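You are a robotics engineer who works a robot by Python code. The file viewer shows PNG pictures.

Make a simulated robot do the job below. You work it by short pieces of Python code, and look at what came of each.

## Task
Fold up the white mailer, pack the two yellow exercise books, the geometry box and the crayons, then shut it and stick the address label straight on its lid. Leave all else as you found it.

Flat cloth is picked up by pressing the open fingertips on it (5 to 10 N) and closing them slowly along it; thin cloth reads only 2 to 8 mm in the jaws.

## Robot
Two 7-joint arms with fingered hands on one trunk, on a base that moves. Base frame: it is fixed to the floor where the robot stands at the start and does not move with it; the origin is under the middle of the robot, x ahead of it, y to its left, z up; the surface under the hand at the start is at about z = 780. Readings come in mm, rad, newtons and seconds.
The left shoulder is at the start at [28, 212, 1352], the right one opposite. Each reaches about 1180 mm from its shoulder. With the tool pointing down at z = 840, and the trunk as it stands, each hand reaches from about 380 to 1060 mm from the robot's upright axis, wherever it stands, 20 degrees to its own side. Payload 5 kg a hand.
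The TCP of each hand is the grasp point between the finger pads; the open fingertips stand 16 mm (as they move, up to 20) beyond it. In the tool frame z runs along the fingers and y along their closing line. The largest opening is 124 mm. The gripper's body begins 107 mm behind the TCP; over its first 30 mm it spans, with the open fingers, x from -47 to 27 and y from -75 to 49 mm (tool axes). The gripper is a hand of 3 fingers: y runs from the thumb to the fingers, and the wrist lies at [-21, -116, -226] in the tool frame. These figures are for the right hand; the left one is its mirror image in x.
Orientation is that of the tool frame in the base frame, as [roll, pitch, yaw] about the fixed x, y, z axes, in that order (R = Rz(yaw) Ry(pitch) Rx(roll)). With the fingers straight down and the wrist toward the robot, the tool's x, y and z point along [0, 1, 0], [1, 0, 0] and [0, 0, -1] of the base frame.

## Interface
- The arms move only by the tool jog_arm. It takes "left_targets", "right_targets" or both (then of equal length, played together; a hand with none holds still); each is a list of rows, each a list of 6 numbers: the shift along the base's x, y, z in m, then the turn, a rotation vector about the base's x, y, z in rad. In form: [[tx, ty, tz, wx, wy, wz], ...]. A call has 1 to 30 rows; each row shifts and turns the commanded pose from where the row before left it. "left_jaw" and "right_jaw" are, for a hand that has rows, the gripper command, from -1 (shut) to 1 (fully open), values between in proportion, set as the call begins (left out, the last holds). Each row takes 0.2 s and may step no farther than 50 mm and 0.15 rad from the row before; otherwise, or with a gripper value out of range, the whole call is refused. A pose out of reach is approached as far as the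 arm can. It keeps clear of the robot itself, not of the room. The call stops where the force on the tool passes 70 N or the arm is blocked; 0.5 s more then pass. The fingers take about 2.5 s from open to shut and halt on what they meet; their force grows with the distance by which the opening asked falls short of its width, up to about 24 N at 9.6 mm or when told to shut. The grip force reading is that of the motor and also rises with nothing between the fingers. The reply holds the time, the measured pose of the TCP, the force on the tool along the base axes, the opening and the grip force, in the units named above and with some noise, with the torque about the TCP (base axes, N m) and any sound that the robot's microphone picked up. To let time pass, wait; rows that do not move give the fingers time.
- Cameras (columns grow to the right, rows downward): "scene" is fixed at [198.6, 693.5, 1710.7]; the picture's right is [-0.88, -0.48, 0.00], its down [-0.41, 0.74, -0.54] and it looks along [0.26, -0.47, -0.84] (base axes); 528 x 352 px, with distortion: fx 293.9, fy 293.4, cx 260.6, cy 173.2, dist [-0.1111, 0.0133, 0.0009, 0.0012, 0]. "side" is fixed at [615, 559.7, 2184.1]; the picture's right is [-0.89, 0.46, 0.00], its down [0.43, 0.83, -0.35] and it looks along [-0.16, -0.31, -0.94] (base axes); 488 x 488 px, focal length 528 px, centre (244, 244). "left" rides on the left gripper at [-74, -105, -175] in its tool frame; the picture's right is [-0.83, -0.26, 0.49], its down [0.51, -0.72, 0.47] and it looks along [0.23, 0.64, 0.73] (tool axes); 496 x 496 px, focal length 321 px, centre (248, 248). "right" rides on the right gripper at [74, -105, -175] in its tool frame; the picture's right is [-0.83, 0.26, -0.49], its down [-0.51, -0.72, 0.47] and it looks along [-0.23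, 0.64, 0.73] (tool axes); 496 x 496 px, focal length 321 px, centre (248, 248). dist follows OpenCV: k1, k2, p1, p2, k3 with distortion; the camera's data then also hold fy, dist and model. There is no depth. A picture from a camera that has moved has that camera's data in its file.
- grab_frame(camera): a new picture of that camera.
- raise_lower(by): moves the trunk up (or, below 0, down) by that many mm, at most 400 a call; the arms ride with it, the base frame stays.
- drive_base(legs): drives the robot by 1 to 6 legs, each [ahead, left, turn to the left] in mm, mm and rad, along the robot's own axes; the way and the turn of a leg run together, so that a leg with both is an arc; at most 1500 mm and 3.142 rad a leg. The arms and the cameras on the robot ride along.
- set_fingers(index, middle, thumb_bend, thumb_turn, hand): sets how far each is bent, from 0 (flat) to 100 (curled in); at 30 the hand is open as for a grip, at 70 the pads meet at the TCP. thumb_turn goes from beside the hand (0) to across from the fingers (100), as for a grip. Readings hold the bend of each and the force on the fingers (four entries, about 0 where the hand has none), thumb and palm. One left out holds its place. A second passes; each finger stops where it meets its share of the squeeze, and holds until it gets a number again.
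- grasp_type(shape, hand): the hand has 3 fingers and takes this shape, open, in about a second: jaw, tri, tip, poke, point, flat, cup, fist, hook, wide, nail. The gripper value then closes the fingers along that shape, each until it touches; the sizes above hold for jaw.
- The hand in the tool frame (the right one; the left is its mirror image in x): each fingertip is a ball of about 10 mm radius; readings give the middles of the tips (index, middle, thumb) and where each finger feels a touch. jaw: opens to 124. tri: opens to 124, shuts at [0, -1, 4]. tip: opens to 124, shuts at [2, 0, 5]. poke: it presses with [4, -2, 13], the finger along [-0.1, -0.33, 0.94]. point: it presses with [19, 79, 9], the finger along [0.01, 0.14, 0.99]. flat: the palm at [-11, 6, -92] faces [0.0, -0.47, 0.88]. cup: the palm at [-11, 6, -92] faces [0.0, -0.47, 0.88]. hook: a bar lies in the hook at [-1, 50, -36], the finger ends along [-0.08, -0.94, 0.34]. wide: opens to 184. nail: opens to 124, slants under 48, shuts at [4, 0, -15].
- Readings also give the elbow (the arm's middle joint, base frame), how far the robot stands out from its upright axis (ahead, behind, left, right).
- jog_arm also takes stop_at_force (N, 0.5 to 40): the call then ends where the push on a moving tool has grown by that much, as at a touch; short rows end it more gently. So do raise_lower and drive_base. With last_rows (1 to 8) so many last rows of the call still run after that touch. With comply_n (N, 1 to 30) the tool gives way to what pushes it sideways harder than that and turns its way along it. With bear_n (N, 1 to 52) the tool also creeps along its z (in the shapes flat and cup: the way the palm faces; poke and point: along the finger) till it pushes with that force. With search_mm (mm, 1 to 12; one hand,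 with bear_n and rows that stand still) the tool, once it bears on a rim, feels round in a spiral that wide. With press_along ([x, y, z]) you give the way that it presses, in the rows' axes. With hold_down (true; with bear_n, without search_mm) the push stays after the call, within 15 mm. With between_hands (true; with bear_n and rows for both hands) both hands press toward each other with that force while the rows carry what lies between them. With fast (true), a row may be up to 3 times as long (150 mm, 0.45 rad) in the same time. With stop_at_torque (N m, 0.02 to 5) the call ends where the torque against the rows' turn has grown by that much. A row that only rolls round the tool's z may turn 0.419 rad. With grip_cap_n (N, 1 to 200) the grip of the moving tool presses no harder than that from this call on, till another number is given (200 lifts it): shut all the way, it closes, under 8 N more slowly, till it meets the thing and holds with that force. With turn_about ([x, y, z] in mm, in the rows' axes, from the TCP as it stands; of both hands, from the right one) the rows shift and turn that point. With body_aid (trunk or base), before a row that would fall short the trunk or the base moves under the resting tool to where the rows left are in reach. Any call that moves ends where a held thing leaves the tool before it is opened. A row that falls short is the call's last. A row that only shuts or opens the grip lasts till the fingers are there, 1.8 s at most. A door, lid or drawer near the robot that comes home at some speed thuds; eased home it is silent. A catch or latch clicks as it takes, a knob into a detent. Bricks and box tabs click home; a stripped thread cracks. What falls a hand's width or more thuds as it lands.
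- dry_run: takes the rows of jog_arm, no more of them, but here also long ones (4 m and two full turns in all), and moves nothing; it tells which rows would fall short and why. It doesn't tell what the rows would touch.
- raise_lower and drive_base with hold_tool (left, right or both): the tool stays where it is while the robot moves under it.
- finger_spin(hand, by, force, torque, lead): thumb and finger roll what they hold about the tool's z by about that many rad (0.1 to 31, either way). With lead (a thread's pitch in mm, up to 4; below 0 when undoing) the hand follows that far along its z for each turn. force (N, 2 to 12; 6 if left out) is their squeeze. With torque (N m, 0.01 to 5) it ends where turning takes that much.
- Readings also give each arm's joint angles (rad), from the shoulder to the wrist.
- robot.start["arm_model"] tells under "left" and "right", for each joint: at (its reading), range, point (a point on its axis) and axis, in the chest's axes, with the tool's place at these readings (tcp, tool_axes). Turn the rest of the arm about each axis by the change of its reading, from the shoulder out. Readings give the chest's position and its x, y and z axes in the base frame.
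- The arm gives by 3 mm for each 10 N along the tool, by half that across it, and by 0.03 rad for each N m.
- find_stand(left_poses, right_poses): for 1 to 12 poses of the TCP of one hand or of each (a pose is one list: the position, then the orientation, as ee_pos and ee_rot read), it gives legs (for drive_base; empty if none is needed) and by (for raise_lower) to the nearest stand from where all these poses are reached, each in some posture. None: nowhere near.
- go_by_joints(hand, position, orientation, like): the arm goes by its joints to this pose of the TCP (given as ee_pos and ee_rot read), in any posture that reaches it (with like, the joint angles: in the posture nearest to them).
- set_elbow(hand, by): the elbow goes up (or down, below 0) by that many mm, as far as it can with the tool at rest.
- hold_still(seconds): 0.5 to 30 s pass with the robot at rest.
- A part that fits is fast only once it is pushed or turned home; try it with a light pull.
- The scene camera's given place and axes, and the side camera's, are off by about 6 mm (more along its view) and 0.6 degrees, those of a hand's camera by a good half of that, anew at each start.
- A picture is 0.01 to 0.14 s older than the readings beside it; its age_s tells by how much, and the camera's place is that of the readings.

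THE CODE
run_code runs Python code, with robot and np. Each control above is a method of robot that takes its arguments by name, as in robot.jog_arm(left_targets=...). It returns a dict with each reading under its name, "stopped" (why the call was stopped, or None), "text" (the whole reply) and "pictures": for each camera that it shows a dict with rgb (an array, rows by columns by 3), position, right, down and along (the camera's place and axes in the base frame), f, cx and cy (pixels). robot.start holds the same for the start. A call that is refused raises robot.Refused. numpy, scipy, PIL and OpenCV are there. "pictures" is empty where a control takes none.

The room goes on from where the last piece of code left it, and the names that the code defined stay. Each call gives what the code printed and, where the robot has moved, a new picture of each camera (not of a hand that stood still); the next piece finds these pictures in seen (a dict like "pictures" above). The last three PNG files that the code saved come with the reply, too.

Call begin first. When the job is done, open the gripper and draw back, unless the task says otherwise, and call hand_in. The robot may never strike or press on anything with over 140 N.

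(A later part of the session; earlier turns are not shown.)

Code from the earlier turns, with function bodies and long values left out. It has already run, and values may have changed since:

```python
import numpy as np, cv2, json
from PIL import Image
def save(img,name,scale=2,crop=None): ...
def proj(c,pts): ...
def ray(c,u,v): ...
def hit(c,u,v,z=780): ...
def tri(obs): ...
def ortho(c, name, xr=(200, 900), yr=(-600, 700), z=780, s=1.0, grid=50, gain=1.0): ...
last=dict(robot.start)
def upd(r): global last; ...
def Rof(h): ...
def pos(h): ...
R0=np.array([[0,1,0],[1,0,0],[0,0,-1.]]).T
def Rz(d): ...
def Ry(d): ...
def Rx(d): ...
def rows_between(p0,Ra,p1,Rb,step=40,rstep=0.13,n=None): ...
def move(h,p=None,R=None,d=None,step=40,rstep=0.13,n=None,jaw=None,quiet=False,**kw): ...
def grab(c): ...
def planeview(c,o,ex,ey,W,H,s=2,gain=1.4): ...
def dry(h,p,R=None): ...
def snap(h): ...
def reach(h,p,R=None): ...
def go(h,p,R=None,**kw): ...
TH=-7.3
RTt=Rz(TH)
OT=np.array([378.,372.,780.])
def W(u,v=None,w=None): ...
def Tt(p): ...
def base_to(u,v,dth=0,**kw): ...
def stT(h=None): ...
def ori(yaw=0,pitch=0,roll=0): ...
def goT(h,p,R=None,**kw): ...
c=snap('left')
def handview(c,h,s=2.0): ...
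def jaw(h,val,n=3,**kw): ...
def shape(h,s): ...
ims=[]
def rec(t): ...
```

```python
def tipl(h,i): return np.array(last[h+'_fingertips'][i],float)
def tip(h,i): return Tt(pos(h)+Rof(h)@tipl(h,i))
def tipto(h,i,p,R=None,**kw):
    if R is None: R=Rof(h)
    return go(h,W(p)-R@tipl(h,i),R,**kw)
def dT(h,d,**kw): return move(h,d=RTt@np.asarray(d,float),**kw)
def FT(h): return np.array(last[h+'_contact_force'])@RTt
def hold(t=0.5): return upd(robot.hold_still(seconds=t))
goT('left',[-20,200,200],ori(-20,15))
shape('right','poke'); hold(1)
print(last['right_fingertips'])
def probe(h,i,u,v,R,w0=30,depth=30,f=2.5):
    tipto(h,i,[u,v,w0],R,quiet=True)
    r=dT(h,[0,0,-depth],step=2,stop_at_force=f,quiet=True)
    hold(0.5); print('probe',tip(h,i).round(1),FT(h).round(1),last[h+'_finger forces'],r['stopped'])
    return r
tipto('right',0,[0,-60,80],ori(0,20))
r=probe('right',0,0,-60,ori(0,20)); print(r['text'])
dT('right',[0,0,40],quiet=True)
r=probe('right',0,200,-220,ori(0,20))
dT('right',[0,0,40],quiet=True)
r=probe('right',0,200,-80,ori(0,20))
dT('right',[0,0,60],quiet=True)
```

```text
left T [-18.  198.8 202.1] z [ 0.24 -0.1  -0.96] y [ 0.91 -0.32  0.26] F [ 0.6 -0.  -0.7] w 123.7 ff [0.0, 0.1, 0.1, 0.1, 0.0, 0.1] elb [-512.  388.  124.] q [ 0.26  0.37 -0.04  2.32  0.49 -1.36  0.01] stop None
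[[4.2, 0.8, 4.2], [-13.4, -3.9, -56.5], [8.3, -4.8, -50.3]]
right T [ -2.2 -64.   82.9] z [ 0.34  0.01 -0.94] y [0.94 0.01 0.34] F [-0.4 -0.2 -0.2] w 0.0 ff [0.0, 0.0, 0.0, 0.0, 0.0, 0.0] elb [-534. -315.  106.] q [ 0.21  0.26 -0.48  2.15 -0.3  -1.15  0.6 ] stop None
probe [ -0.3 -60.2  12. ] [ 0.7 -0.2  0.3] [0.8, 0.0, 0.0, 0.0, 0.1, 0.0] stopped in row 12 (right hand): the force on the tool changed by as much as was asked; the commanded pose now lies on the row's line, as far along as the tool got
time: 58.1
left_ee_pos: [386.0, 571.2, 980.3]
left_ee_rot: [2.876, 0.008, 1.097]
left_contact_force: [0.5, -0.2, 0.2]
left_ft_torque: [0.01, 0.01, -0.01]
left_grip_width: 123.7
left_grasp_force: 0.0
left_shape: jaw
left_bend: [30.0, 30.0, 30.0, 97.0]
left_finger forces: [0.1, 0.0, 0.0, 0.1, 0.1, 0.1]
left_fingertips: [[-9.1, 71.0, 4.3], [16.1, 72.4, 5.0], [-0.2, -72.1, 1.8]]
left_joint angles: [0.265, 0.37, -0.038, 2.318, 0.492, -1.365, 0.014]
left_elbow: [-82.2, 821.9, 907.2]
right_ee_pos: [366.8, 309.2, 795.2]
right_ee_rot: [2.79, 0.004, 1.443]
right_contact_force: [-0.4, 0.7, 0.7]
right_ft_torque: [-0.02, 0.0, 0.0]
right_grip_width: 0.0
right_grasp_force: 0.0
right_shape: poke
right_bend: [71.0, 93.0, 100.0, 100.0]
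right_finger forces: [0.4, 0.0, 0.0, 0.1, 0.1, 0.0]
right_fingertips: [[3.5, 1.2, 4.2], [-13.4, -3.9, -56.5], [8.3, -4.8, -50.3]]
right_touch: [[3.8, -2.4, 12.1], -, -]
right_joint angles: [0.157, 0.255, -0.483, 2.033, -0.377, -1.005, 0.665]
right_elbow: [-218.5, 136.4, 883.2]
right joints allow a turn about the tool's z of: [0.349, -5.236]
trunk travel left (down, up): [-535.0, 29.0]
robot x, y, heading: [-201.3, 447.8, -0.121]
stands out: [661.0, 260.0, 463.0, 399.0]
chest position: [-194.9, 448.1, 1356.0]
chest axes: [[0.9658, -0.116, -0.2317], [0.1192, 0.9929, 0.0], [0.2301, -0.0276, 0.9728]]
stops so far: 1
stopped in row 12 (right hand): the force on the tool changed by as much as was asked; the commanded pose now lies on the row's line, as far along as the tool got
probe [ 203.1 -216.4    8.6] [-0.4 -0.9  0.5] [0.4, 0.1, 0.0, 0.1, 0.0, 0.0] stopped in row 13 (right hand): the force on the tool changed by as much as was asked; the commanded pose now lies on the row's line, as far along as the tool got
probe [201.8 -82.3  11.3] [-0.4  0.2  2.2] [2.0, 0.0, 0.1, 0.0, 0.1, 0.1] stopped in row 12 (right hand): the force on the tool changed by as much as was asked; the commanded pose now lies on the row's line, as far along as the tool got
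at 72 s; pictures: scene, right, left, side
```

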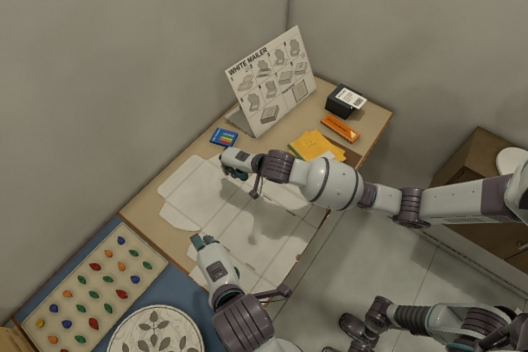

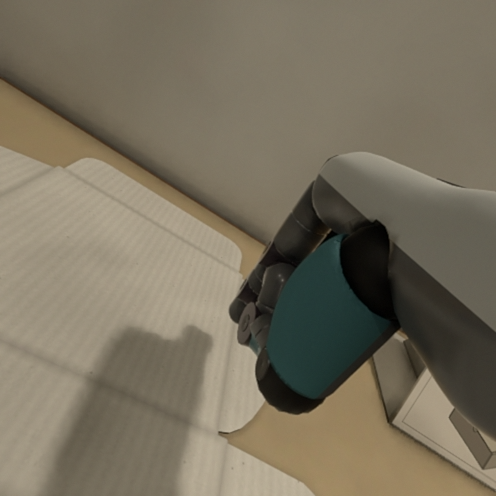

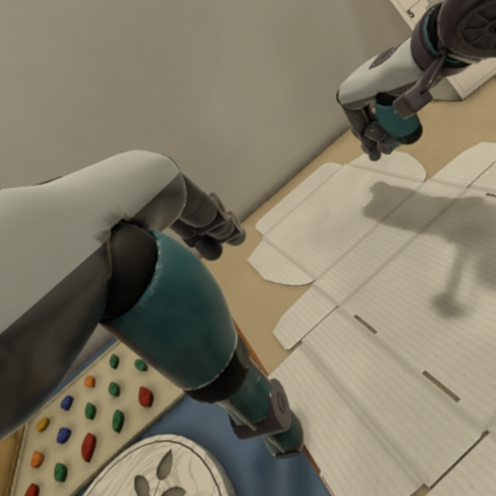

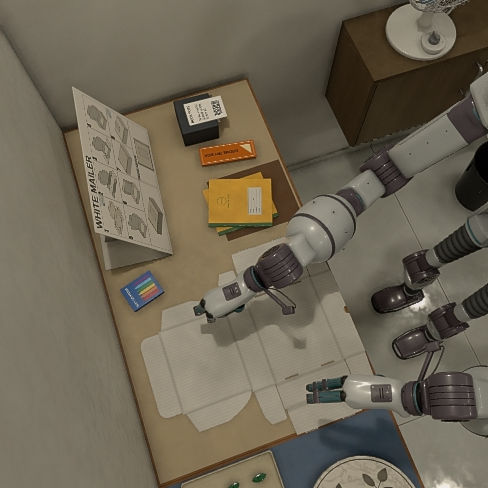

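```python
A=[];B=[]
for i in range(10):
    r=robot.grab_frame(camera='side'); 
    if i==0: print(r.keys())
    if 'right_ee_pos' in r: A.append(r['right_ee_pos']+r['right_ee_rot']+[r['time']])
print(np.array(A))
for i in range(8):
    r=hold(0.5); B.append(r['right_ee_pos']+r['right_ee_rot']+r['left_ee_pos']+r['right_contact_force']+[r['time']])
np.set_printoptions(suppress=True,linewidth=200)
print(np.array(B))
```

```text
dict_keys(['stopped', 'text', 'taken', 'pictures'])
[]
[[563.8   259.9   853.8     2.789   0.      1.443 385.7   571.5   981.4    -0.4    -0.1     0.1    72.3  ]
 [563.8   259.9   853.7     2.789   0.      1.443 385.7   571.5   981.3     0.4    -0.1    -0.4    72.8  ]
 [563.8   260.    853.6     2.789   0.      1.443 385.7   571.5   981.2     0.2     0.      0.1    73.3  ]
 [563.8   260.    853.6     2.789   0.      1.443 385.7   571.5   981.3     0.6    -0.4     0.3    73.8  ]
 [563.8   259.9   853.6     2.789   0.      1.443 385.7   571.5   981.2    -0.4    -0.6     0.6    74.3  ]
 [563.8   259.9   853.6     2.789   0.      1.443 385.7   571.5   981.2    -0.2    -0.1     0.4    74.8  ]
 [563.8   259.9   853.6     2.789   0.      1.443 385.7   571.5   981.2     1.2     1.1    -1.1    75.3  ]
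 [563.8   259.9   853.6     2.789   0.      1.443 385.7   571.5   981.2    -0.2     0.3     0.8    75.8  ]]
at 76 s; pictures: scene, side
```

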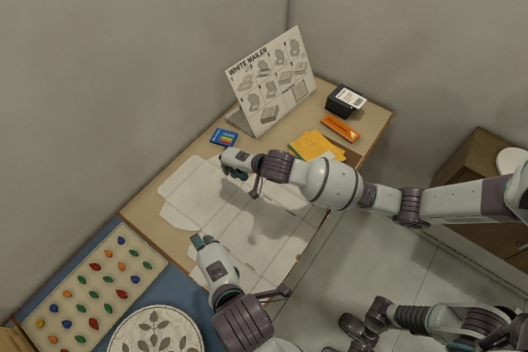

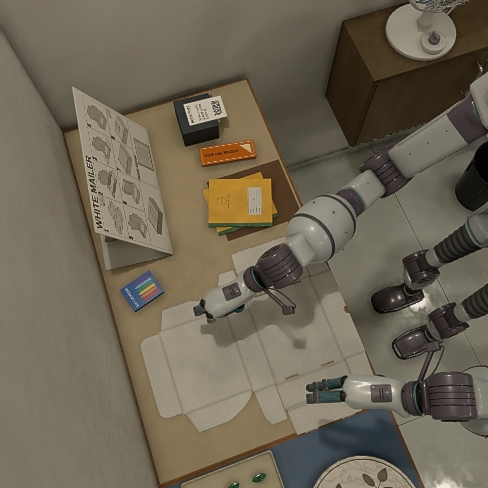

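```python
def go(h,p,R=None,settle=True,fix=False,**kw):
    if R is None: R=Rof(h)
    if not reach(h,p,R): raise RuntimeError('out of reach')
    q=kw.pop('quiet',False)
    r=move(h,p,R,quiet=True,**kw)
    if r['stopped'] and 'stop_at_force' not in kw: print(r['text']); raise RuntimeError('stopped')
    if 'leant' in r['text'] or 'short by' in r['text']: print(r['text'][-600:])
    s=r['stopped']
    if settle: hold(0.5)
    if fix and not s and np.linalg.norm(pos(h)-p)>0.8:
        move(h,p,R,quiet=True); hold(0.5)
    last['stopped']=s
    if not q: stT(h)
    return r
def orthoT(c,name=None,ur=(-170,420),vr=(-280,280),w=3,s=1.5,grid=50,gain=1.2):
    Wd=int((vr[1]-vr[0])*s);H=int((ur[1]-ur[0])*s)
    V,U=np.meshgrid(vr[1]-np.arange(Wd)/s,ur[1]-np.arange(H)/s)
    uv=proj(c,W(np.stack([U,V,np.full_like(U,w)],-1))).astype(np.float32)
    im=cv2.remap(np.asarray(c['rgb']).astype(np.uint8),uv[...,0],uv[...,1],cv2.INTER_CUBIC)
    im=np.clip(im*gain,0,255).astype(np.uint8)
    if grid:
        ov=im.copy()
        xs=range(int(np.ceil(ur[0]/grid))*grid,int(ur[1])+1,grid); ys=range(int(np.ceil(vr[0]/grid))*grid,int(vr[1])+1,grid)
        for x in xs: r=int(round((ur[1]-x)*s)); cv2.line(ov,(0,r),(Wd,r),(0,255,255),1)
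        for y in ys: q=int(round((vr[1]-y)*s)); cv2.line(ov,(q,0),(q,H),(0,255,255),1)
        im=cv2.addWeighted(ov,0.2,im,0.8,0)
        for x in xs: r=int(round((ur[1]-x)*s)); cv2.putText(im,str(x),(2,r-2),0,0.4,(255,0,0),1)
        for y in ys: q=int(round((vr[1]-y)*s)); cv2.putText(im,str(y),(q+2,12),0,0.4,(255,0,0),1)
    if name: Image.fromarray(im).save(name)
    return im
goT('right',[-20,-200,220],ori(15,0))
goT('left',[-20,200,220],ori(-15,0))
cl=snap('left');cr=snap('right')
a=orthoT(cl,'a.png',s=2.2);b=orthoT(cr,'b.png',s=2.2)
```

```text
right T [ -19.9 -197.4  221. ] z [-0. -0. -1.] y [ 0.96  0.26 -0.01] F [-0.3  0.4 -0.4] w 0.0 ff [0.0, 0.0, 0.0, 0.0, 0.1, 0.0] elb [-415. -458.  191.] q [ 0.5   0.57 -0.23  2.28  0.56 -1.66  0.33] stop None
left T [-18.5 198.1 218.8] z [ 0.01  0.   -1.  ] y [ 0.97 -0.26  0.01] F [ 0.   0.  -0.1] w 123.7 ff [0.0, 0.0, 0.0, 0.1, 0.1, 0.0] elb [-424.  384.  142.] q [ 0.47  0.37 -0.13  2.27  0.44 -1.74  0.16] stop None
at 81 s; pictures: scene, right, left, side, a.png, b.png
```

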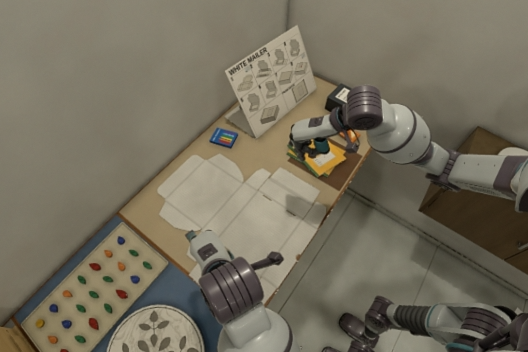

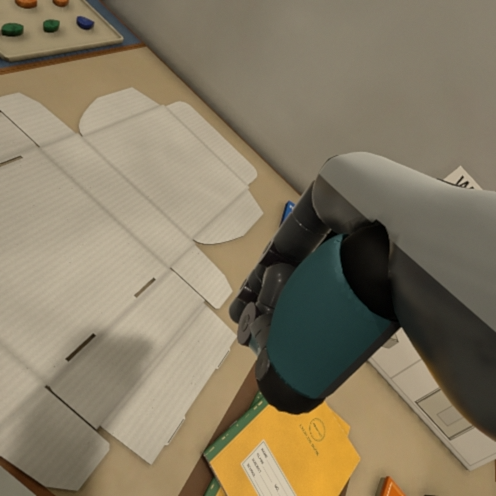

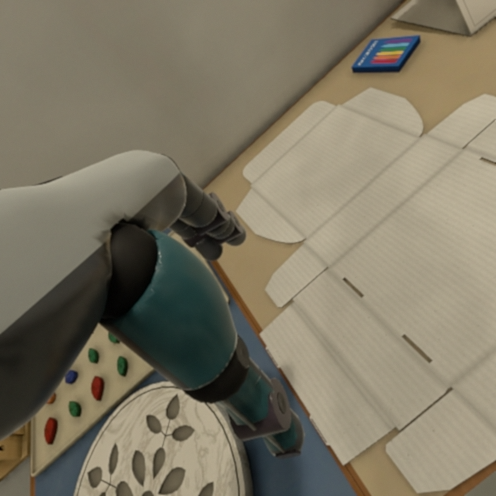

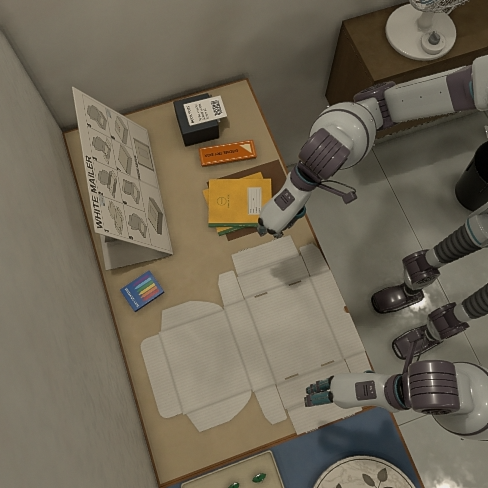

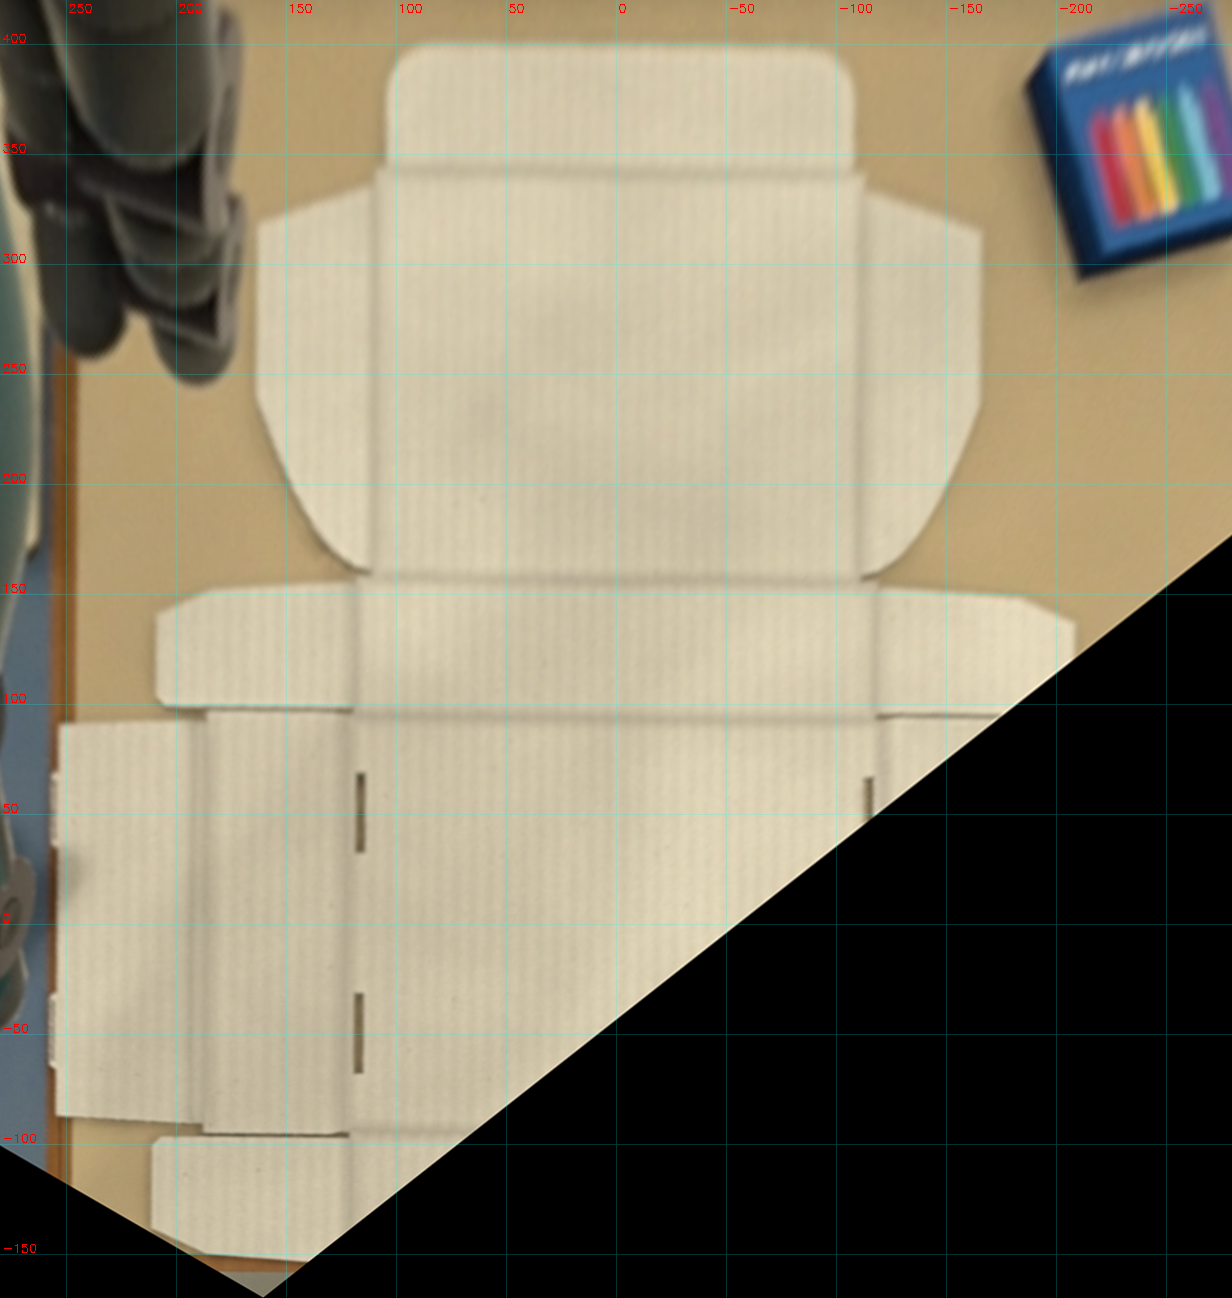

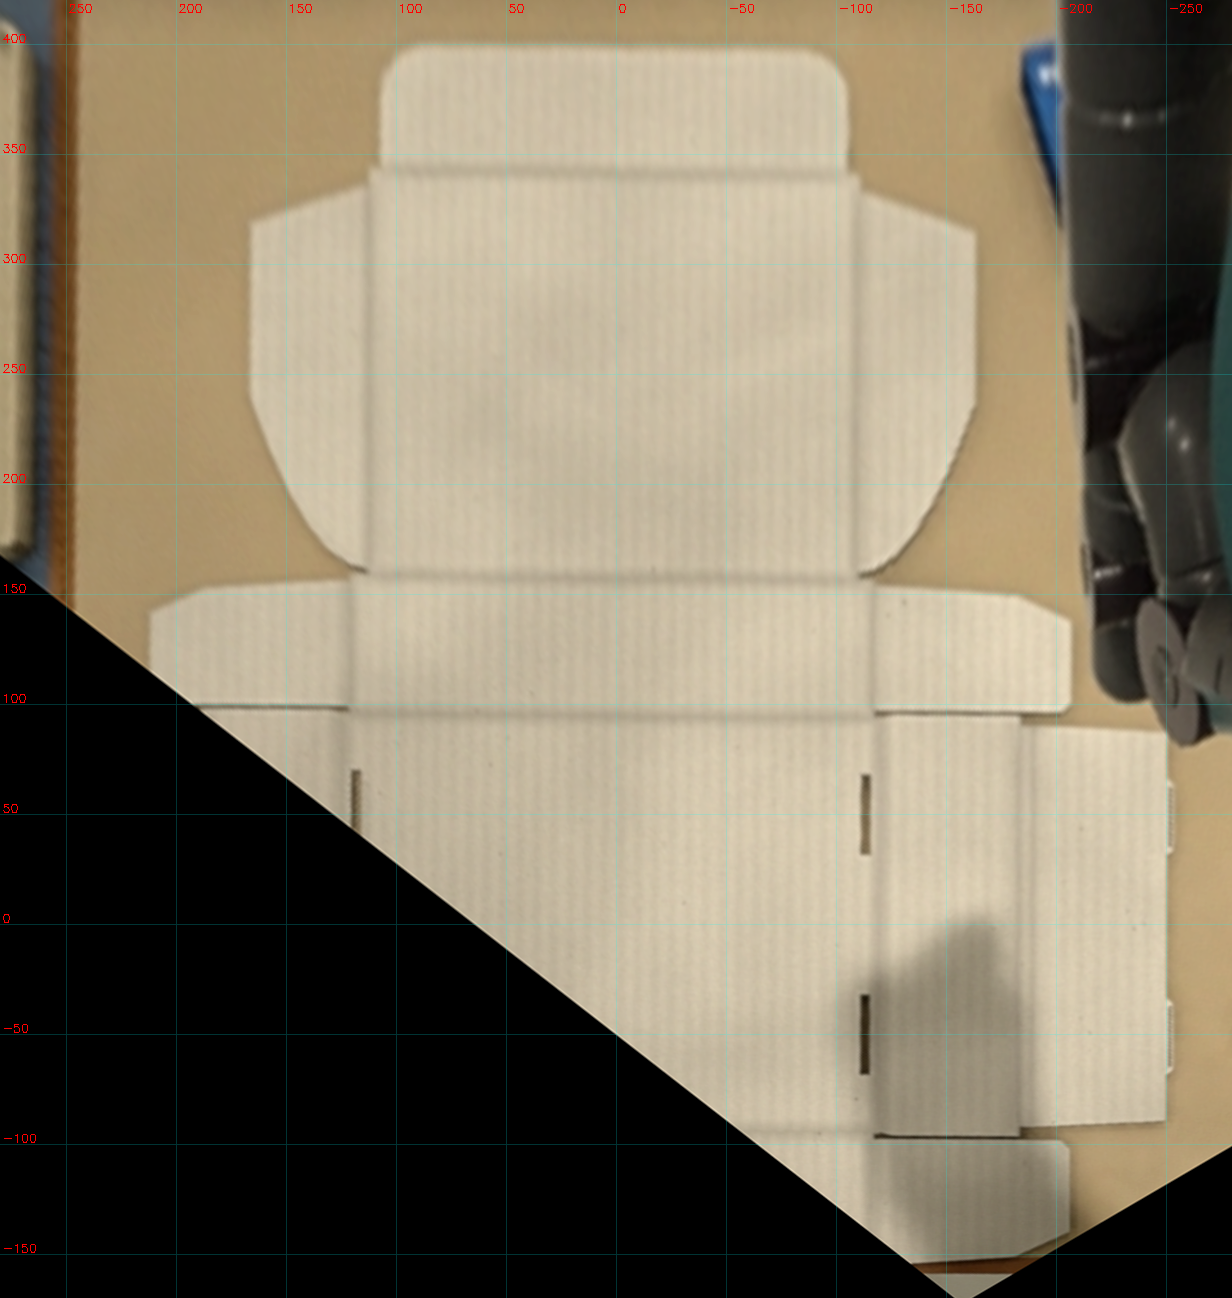

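```python
goT('right',[-120,-230,200],ori(10,15))
goT('left',[10,55,60],ori(-60,0),fix=True)
goT('left',[10,55,24],ori(-60,0))
r=dT('left',[0,0,-14],step=2,stop_at_force=7,quiet=True); hold(0.5); stT('left'); print(r['stopped'],last.get('left_touch'),[tip('left',i).round(1) for i in range(3)])
```

```text
DRY: right hand would fall short: row 2 (row 2: joint 4 at its end (1 is at the shoulder); short by 21.0 mm and 0.052 rad; the last pose is in reach with the trunk moved by -500.0 mm; with body_aid the robot looks for a place from which the rows are in reach)
right fingertips at the last pose, as now bent (base frame): [[232.0, 162.0, 976.0], [212.0, 144.0, 1032.0], [213.0, 165.0, 1027.0]]
Traceback (most recent call last):
  File "code15", line 2, in <module>
    goT('right',[-120,-230,200],ori(10,15))
    ~~~^^^^^^^^^^^^^^^^^^^^^^^^^^^^^^^^^^^^
  File "code10", line 3, in goT
    def goT(h,p,R=None,**kw): return go(h,W(p),R,**kw)
                                     ~~^^^^^^^^^^^^^^^
  File "code14", line 4, in go
    if not reach(h,p,R): raise RuntimeError('out of reach')
                         ^^^^^^^^^^^^^^^^^^^^^^^^^^^^^^^^^^
RuntimeError: out of reach
at 81 s; pictures: scene, side
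```

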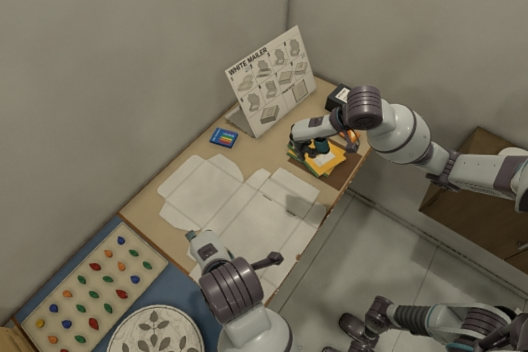

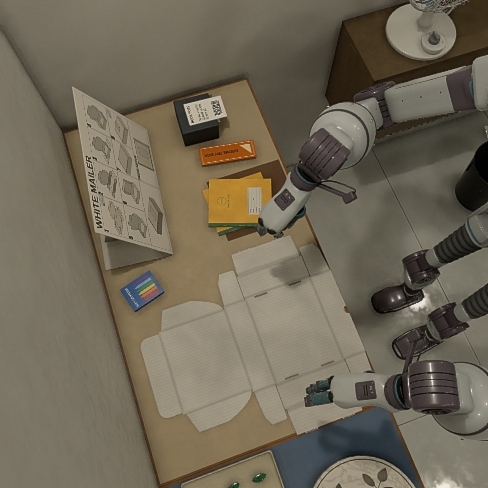

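```python
base_to(-715,0,stop_at_force=15); hold(0.5)
stT()
goT('right',[-120,-230,200],ori(10,15))
goT('left',[10,55,60],ori(-60,0),fix=True)
goT('left',[10,55,24],ori(-60,0))
r=dT('left',[0,0,-14],step=2,stop_at_force=7,quiet=True); hold(0.5); stT('left'); print(r['stopped'],last.get('left_touch'),[tip('left',i).round(1) for i in range(3)])
```

```text
base [-715.3    1.3    0. ] 0.6536895764824502 None
left T [-149.2  197.   219.7] z [ 0.  0. -1.] y [ 0.97 -0.26  0.  ] F [-0.5  0.   0. ] w 123.7 ff [0.0, 0.0, 0.2, 0.0, 0.1, 0.0] elb [-551.  382.  144.] q [ 0.47  0.37 -0.13  2.27  0.44 -1.75  0.16] stop None
right T [-148.8 -197.7  221.3] z [-0. -0. -1.] y [ 0.96  0.26 -0.01] F [ 0.1 -0.2  0.1] w 0.0 ff [0.1, 0.1, 0.1, 0.0, 0.1, 0.0] elb [-547. -459.  186.] q [ 0.5   0.57 -0.23  2.28  0.56 -1.66  0.33] stop None
right T [-120.4 -230.4  200.6] z [ 0.26  0.05 -0.97] y [0.95 0.17 0.26] F [-0.6  0.7  0. ] w 0.0 ff [0.0, 0.2, 0.0, 0.0, 0.1, 0.0] elb [-625. -460.  170.] q [ 0.29  0.56 -0.12  2.29  0.39 -1.29  0.32] stop None
left T [10.  56.9 61. ] z [-0. -0. -1.] y [ 0.5  -0.87  0.  ] F [ 0.4 -0.6 -0.1] w 123.7 ff [0.0, 0.0, 0.0, 0.0, 0.0, 0.1] elb [-433.  319.  180.] q [ 0.75  0.25 -0.42  1.5   0.82 -1.36 -0.63] stop None
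left T [10.4 55.6 23.7] z [ 0.  0. -1.] y [ 0.5  -0.87 -0.  ] F [-0.1 -0.   0.3] w 123.7 ff [0.0, 0.1, 0.1, 0.0, 0.1, 0.0] elb [-437.  317.  177.] q [ 0.73  0.24 -0.43  1.45  0.81 -1.3  -0.66] stop None
left T [ 9.3 55.4 18.6] z [ 0.01 -0.   -1.  ] y [ 0.5  -0.87  0.01] F [-0.6  1.8  4.1] w 124.0 ff [0.0, 3.7, 0.1, 0.0, 0.0, 0.0] elb [-443.  316.  176.] q [ 0.72  0.24 -0.43  1.44  0.81 -1.28 -0.68] stop None
stopped in row 7 (left hand): the force on the tool changed by as much as was asked; the commanded pose now lies on the row's line, as far along as the tool got [None, [10.7, 75.0, 16.1], None] [array([ 37. , -10.6,  14.8]), array([57.8, -0.2, 14.2]), array([-26.9, 117.8,  16.3])]
at 93 s; pictures: scene, right, left, side
```

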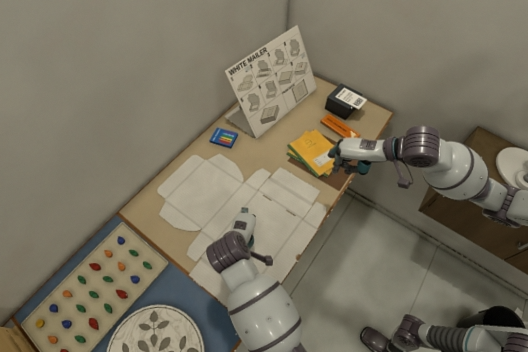

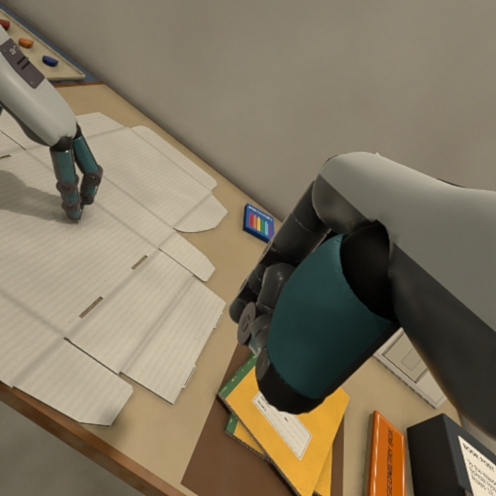

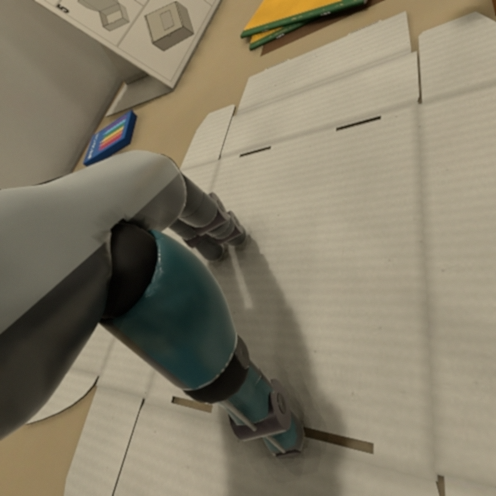

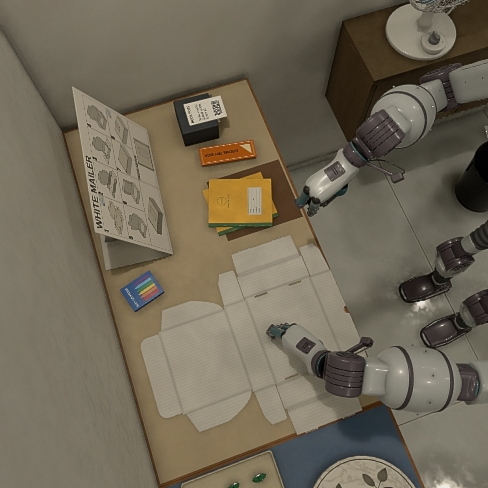

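```python
def tips(h): return np.array([tip(h,i) for i in range(3)]).round(1)
r=move('left',d=[0,0,-2.5],R=ori(-60,0.8),quiet=True); hold(0.5); stT('left'); print(last.get('left_touch'))
if FT('left')[2]<8: dT('left',[0,0,-1.5],quiet=True); hold(0.5); stT('left')
r=dT('left',[-40,0,0],step=5,quiet=True); hold(0.5); stT('left'); print(tips('left'))
cl=snap('left');cr=snap('right')
a=orthoT(cl,None,s=1.2,ur=(-220,420));b=orthoT(cr,None,s=1.2,ur=(-220,420))
Image.fromarray(np.hstack([a,b])).save('a.png')
```

```text
left T [11.5 54.6 17.6] z [ 0.01 -0.01 -1.  ] y [ 0.5  -0.87  0.01] F [-1.7  1.5  6.5] w 123.5 ff [0.1, 5.8, 0.0, 0.0, 0.0, 0.1] elb [-443.  316.  176.] q [ 0.72  0.24 -0.43  1.44  0.82 -1.28 -0.68] stop None
[None, [11.8, 74.9, 15.4], None]
left T [11.4 54.9 17.7] z [ 0.01 -0.01 -1.  ] y [ 0.5  -0.87  0.02] F [-0.6  1.6  7.6] w 124.0 ff [0.1, 7.4, 0.0, 0.0, 0.1, 0.1] elb [-441.  317.  174.] q [ 0.72  0.24 -0.43  1.44  0.82 -1.27 -0.69] stop None
left T [-27.7  54.4  16.6] z [ 0.01 -0.02 -1.  ] y [ 0.5  -0.86  0.02] F [1.5 0.9 8.2] w 124.1 ff [0.0, 7.8, 0.0, 0.0, 0.1, 0.1] elb [-475.  330.  161.] q [ 0.64  0.27 -0.43  1.56  0.8  -1.28 -0.64] stop None
[[  0.3 -11.5  13.7]
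 [ 22.1   2.   12.6]
 [-64.3 116.5  13.3]]
at 98 s; pictures: scene, left, side, a.png
```

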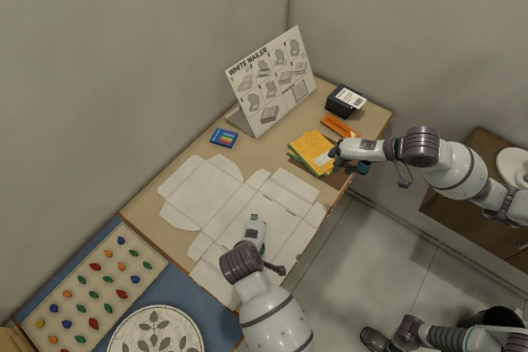

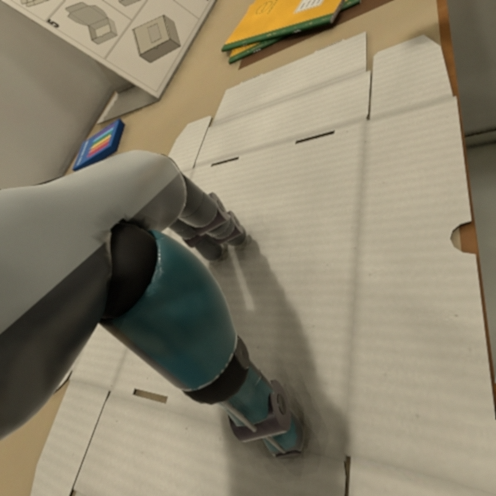

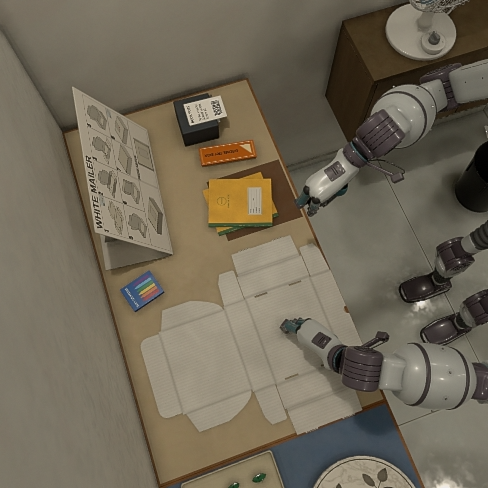

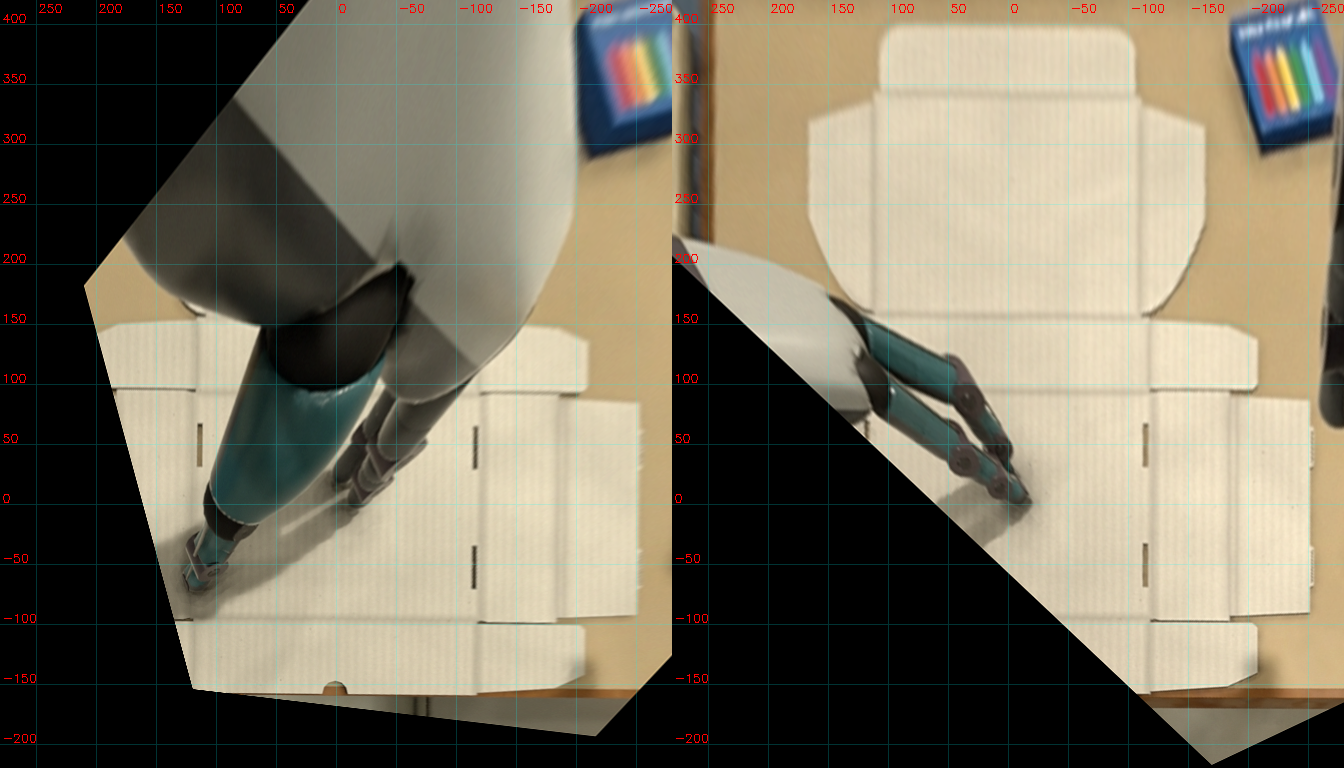

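```python
def fingers(h,**kw):
    r=upd(robot.set_fingers(hand=h,**kw)); hold(0.8); return r
dT('left',[0,0,25],quiet=True)
fingers('left',index=12,middle=13,thumb_bend=25); print(last['left_fingertips'],last['left_bend'])
def level_ori(h,yaw):
    # orientation with the three tip centres level
    t=np.array(last[h+'_fingertips'],float); f=(t[0]+t[1])/2; d=f-t[2]
    p=np.degrees(np.arctan2(d[2],d[1])); return ori(yaw,p),p
R,p=level_ori('left',-60); print(p)
goT('left',[10,45,35],R); print(tips('left'))
```

```text
[[-11.8, 99.1, -10.7], [15.5, 106.9, -4.8], [-0.1, -76.9, 1.4]] [13.0, 13.0, 23.0, 98.0]
-2.9116454497682995
left T [11.3 45.9 33.3] z [-0.02  0.04 -1.  ] y [ 0.5  -0.87 -0.05] F [ 0.1  0.1 -0.3] w 165.4 ff [0.0, 0.0, 0.0, 0.0, 0.1, 0.0] elb [-425.  311.  185.] q [ 0.76  0.24 -0.47  1.45  0.78 -1.34 -0.62] stop None
[[ 51.  -49.3  41. ]
 [ 78.2 -39.   32.9]
 [-27.3 112.4  35.6]]
at 102 s; pictures: scene, left, side
```

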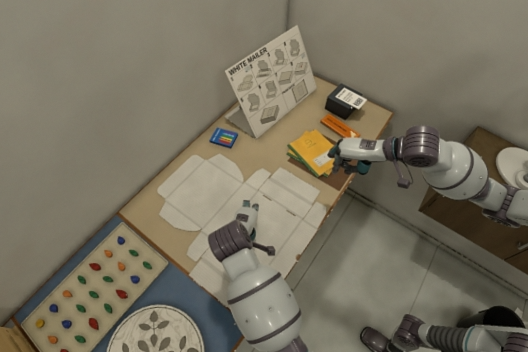

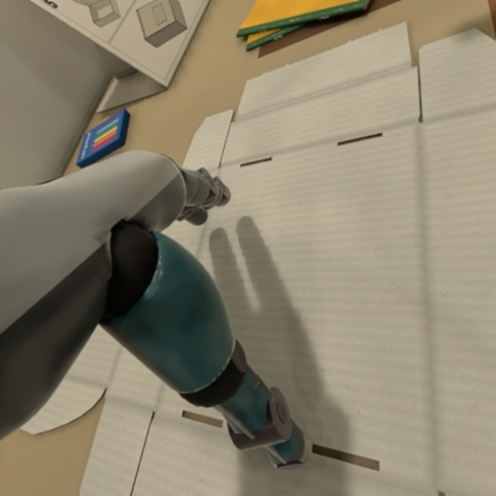

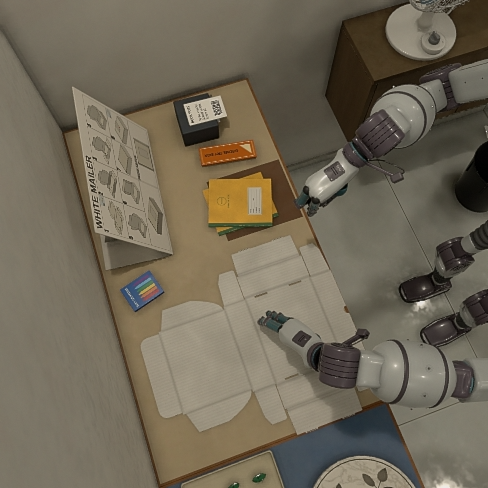

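```python
def bear(h,f,rows=None,n=6,along=(0,0,-1),**kw):
    if rows is None: rows=[[0]*6]*n
    r=upd(robot.jog_arm(**{h+'_targets':rows},bear_n=f,press_along=list(RTt@np.array(along,float)),**kw)); return r
def rowsT(d,n): return [list(RTt@np.asarray(d,float)/n/1000)+[0,0,0]]*n
goT('left',[15,35,20],ori(-60,-1.5)); print(tips('left'))
r=bear('left',12,n=10); stT('left'); print(r['left_touch'],tips('left'))
r=bear('left',12,rows=rowsT([-40,0,0],10)+[[0]*6]*3,hold_down=True); stT('left'); print(r['left_touch'],tips('left'))
cl=snap('left');cr=snap('right')
a=orthoT(cl,None,s=1.2,ur=(-220,420));b=orthoT(cr,None,s=1.2,ur=(-220,420))
Image.fromarray(np.hstack([a,b])).save('a.png')
```

```text
left T [15.4 34.3 21.1] z [-0.02  0.02 -1.  ] y [ 0.5  -0.87 -0.03] F [-0.6 -0.1 -0.4] w 164.4 ff [0.1, 0.0, 0.1, 0.0, 0.0, 0.1] elb [-425.  305.  182.] q [ 0.76  0.22 -0.47  1.42  0.78 -1.3  -0.64] stop None
[[ 55.1 -60.7  31.3]
 [ 82.3 -50.6  23.1]
 [-23.2 100.9  21.7]]
left T [16.4 34.8  7.8] z [-0.02  0.03 -1.  ] y [ 0.5  -0.86 -0.04] F [ 0.6  2.4 12.5] w 164.8 ff [0.0, 2.0, 0.0, 0.0, 10.2, 0.0] elb [-427.  303.  180.] q [ 0.76  0.22 -0.48  1.39  0.77 -1.28 -0.65] stop None
[None, [14.2, 109.0, 2.2], [-0.4, -75.1, 8.4]] [[ 56.5 -60.2  17.9]
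 [ 83.8 -51.1   9.5]
 [-22.3 100.8   8.5]]
left T [-13.1  35.   12. ] z [-0.02  0.05 -1.  ] y [ 0.49 -0.87 -0.05] F [0.1 0.1 3.4] w 159.7 ff [0.0, 0.8, 0.0, 0.0, 2.5, 0.0] elb [-448.  312.  169.] q [ 0.71  0.24 -0.49  1.49  0.76 -1.31 -0.61] stop stopped in row 9 (left hand): the held thing left the tool; the commanded pose is now the measured one
[None, [15.1, 109.0, 2.6], [-1.7, -70.1, 12.3]] [[ 26.3 -62.1  20.9]
 [ 52.9 -52.6  12.5]
 [-49.2  94.9  12.3]]
at 108 s; pictures: scene, left, side, a.png
```

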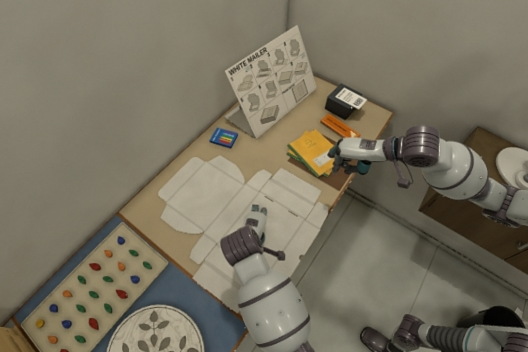

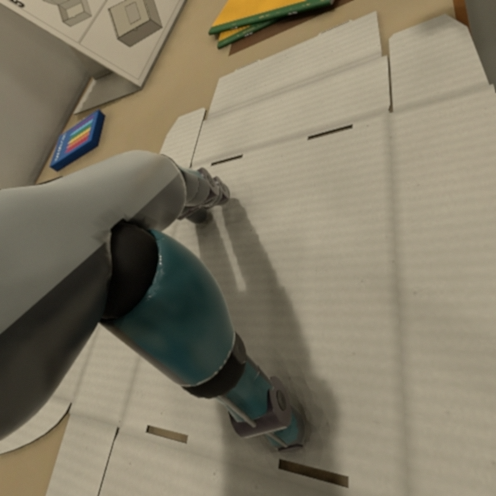

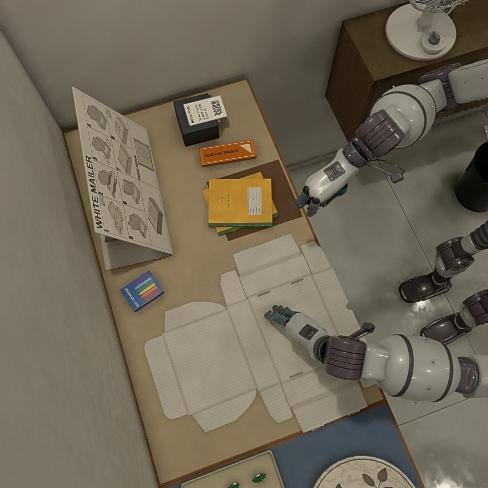

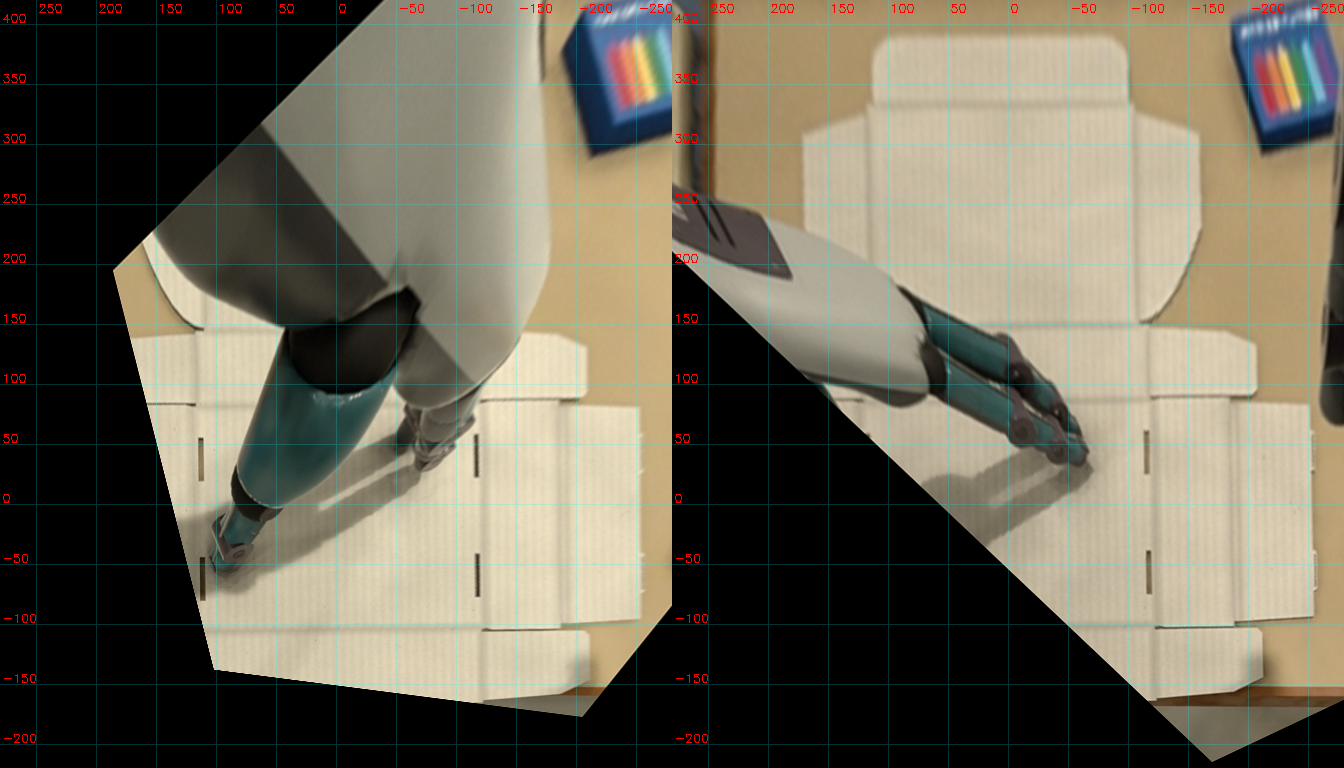

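```python
dT('left',[0,0,50],quiet=True)
fingers('left',index=8,middle=5,thumb_bend=50,thumb_turn=30); print(last['left_fingertips'],last['left_bend'])
tipto('left',1,[80,12,50],ori(-10,0)); print(tips('left'))
```

```text
[[-14.1, 107.8, -19.0], [16.1, 123.0, -16.1], [-35.1, -68.1, 0.8]] [7.0, 5.0, 32.0, 82.0]
left T [-44.2  18.5  34. ] z [ 0.  0. -1.] y [ 0.98 -0.18  0.  ] F [-0.2  0.2 -0.3] w 170.6 ff [0.0, 0.0, 0.0, 0.1, 0.1, 0.0] elb [-508.  295.  136.] q [ 0.56  0.21 -0.56  1.77  0.1  -1.34  0.42] stop None
[[  61.7  -14.4   53.2]
 [  79.7   12.7   50.2]
 [-121.   -50.    52.4]]
at 113 s; pictures: scene, left, side
```

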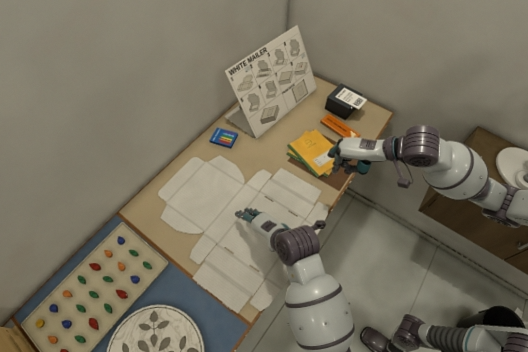

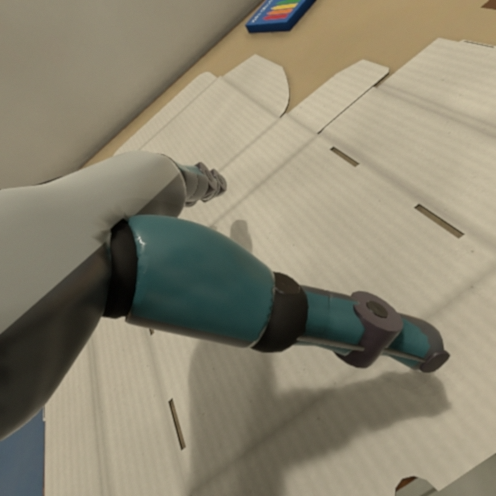

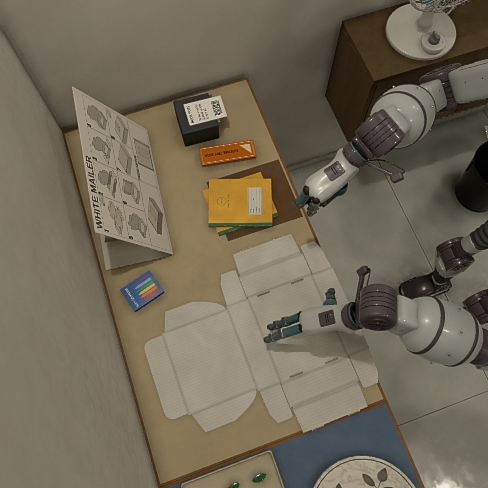

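```python
hold(2); print(last['left_fingertips'],last['left_bend'],last['left_shape'],last['left_finger forces'])
shape('left','flat'); print(last['left_fingertips'],last['left_bend'])
hold(1); print(last['left_fingertips'],last['left_bend'])
hold(1); print(last['left_fingertips'],last['left_bend'])
tipto('left',1,[80,12,30],ori(-10,5)); print(tips('left'))
r=bear('left',6,n=10); stT('left'); print(r['left_touch'],tips('left'))
for i in range(3):
    r=bear('left',6,rows=rowsT([-10,0,0],4)); stT('left'); print(r['left_touch'],tips('left')[1])
cl=snap('left');cr=snap('right')
a=orthoT(cl,None,s=1.2,ur=(-220,420));b=orthoT(cr,None,s=1.2,ur=(-220,420))
Image.fromarray(np.hstack([a,b])).save('a.png')
```

```text
[[-13.7, 110.1, -19.1], [16.1, 123.0, -16.1], [-103.9, -57.8, -37.4]] [6.0, 5.0, 18.0, 41.0] fingers [0.0, 0.0, 0.0, 0.1, 0.1, 0.0]
[[-16.0, 113.0, -23.0], [14.7, 131.2, -23.7], [-59.4, 65.7, -57.1]] [3.0, 0.0, 32.0, 3.0]
[[-16.0, 117.4, -28.2], [14.7, 131.2, -23.7], [-53.8, 68.1, -57.4]] [0.0, 0.0, 22.0, 0.0]
[[-16.3, 118.9, -30.0], [14.7, 131.2, -23.7], [-51.3, 69.2, -57.7]] [0.0, 0.0, 70.0, 0.0]
left T [-49.5  19.2  -6.3] z [ 0.08 -0.01 -1.  ] y [ 0.98 -0.17  0.08] F [ 0.2  0.5 -0.3] w 0.1 ff [0.0, 0.1, 0.1, 0.1, 0.1, 0.1] elb [-543.  300.  125.] q [ 0.48  0.22 -0.56  1.76  0.02 -1.18  0.46] stop None
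[[ 62.1 -16.3  33.6]
 [ 79.8  12.2  28.4]
 [  5.1 -42.2  57. ]]
left T [-49.9  18.8 -27.7] z [ 0.1  -0.02 -1.  ] y [ 0.98 -0.17  0.1 ] F [0.7 0.3 2.9] w 0.1 ff [0.0, 2.7, 0.1, 0.0, 0.1, 0.1] elb [-552.  299.  120.] q [ 0.47  0.22 -0.57  1.72 -0.   -1.12  0.46] stop None
[None, [15.2, 132.5, -18.1], None] [[ 61.1 -16.8  13.7]
 [ 79.8  11.4  10.9]
 [  3.8 -42.5  36.4]]
left T [-58.   19.  -28.8] z [ 0.1  -0.02 -0.99] y [ 0.98 -0.17  0.11] F [3.2 0.4 5.2] w 0.1 ff [0.1, 5.2, 0.0, 0.1, 0.0, 0.1] elb [-561.  299.  120.] q [ 0.45  0.22 -0.57  1.74 -0.02 -1.11  0.47] stop None
[None, [14.2, 132.1, -18.3], None] [71.4 11.6 10.8]
left T [-68.6  17.5 -28.6] z [ 0.11 -0.02 -0.99] y [ 0.98 -0.17  0.11] F [2.7 0.8 6.3] w 0.1 ff [0.1, 6.3, 0.1, 0.1, 0.1, 0.0] elb [-569.  303.  118.] q [ 0.43  0.22 -0.57  1.76 -0.03 -1.11  0.48] stop None
[None, [14.8, 131.0, -17.0], None] [59.3 10.1  9.5]
left T [-78.8  17.5 -28.2] z [ 0.11 -0.02 -0.99] y [ 0.98 -0.17  0.11] F [2.  0.1 5.7] w 0.1 ff [0.0, 6.1, 0.1, 0.1, 0.0, 0.0] elb [-578.  302.  114.] q [ 0.41  0.23 -0.57  1.79 -0.04 -1.12  0.48] stop None
[None, [15.5, 130.0, -15.8], None] [49.6 11.   9.7]
at 126 s; pictures: scene, left, side, a.png
```

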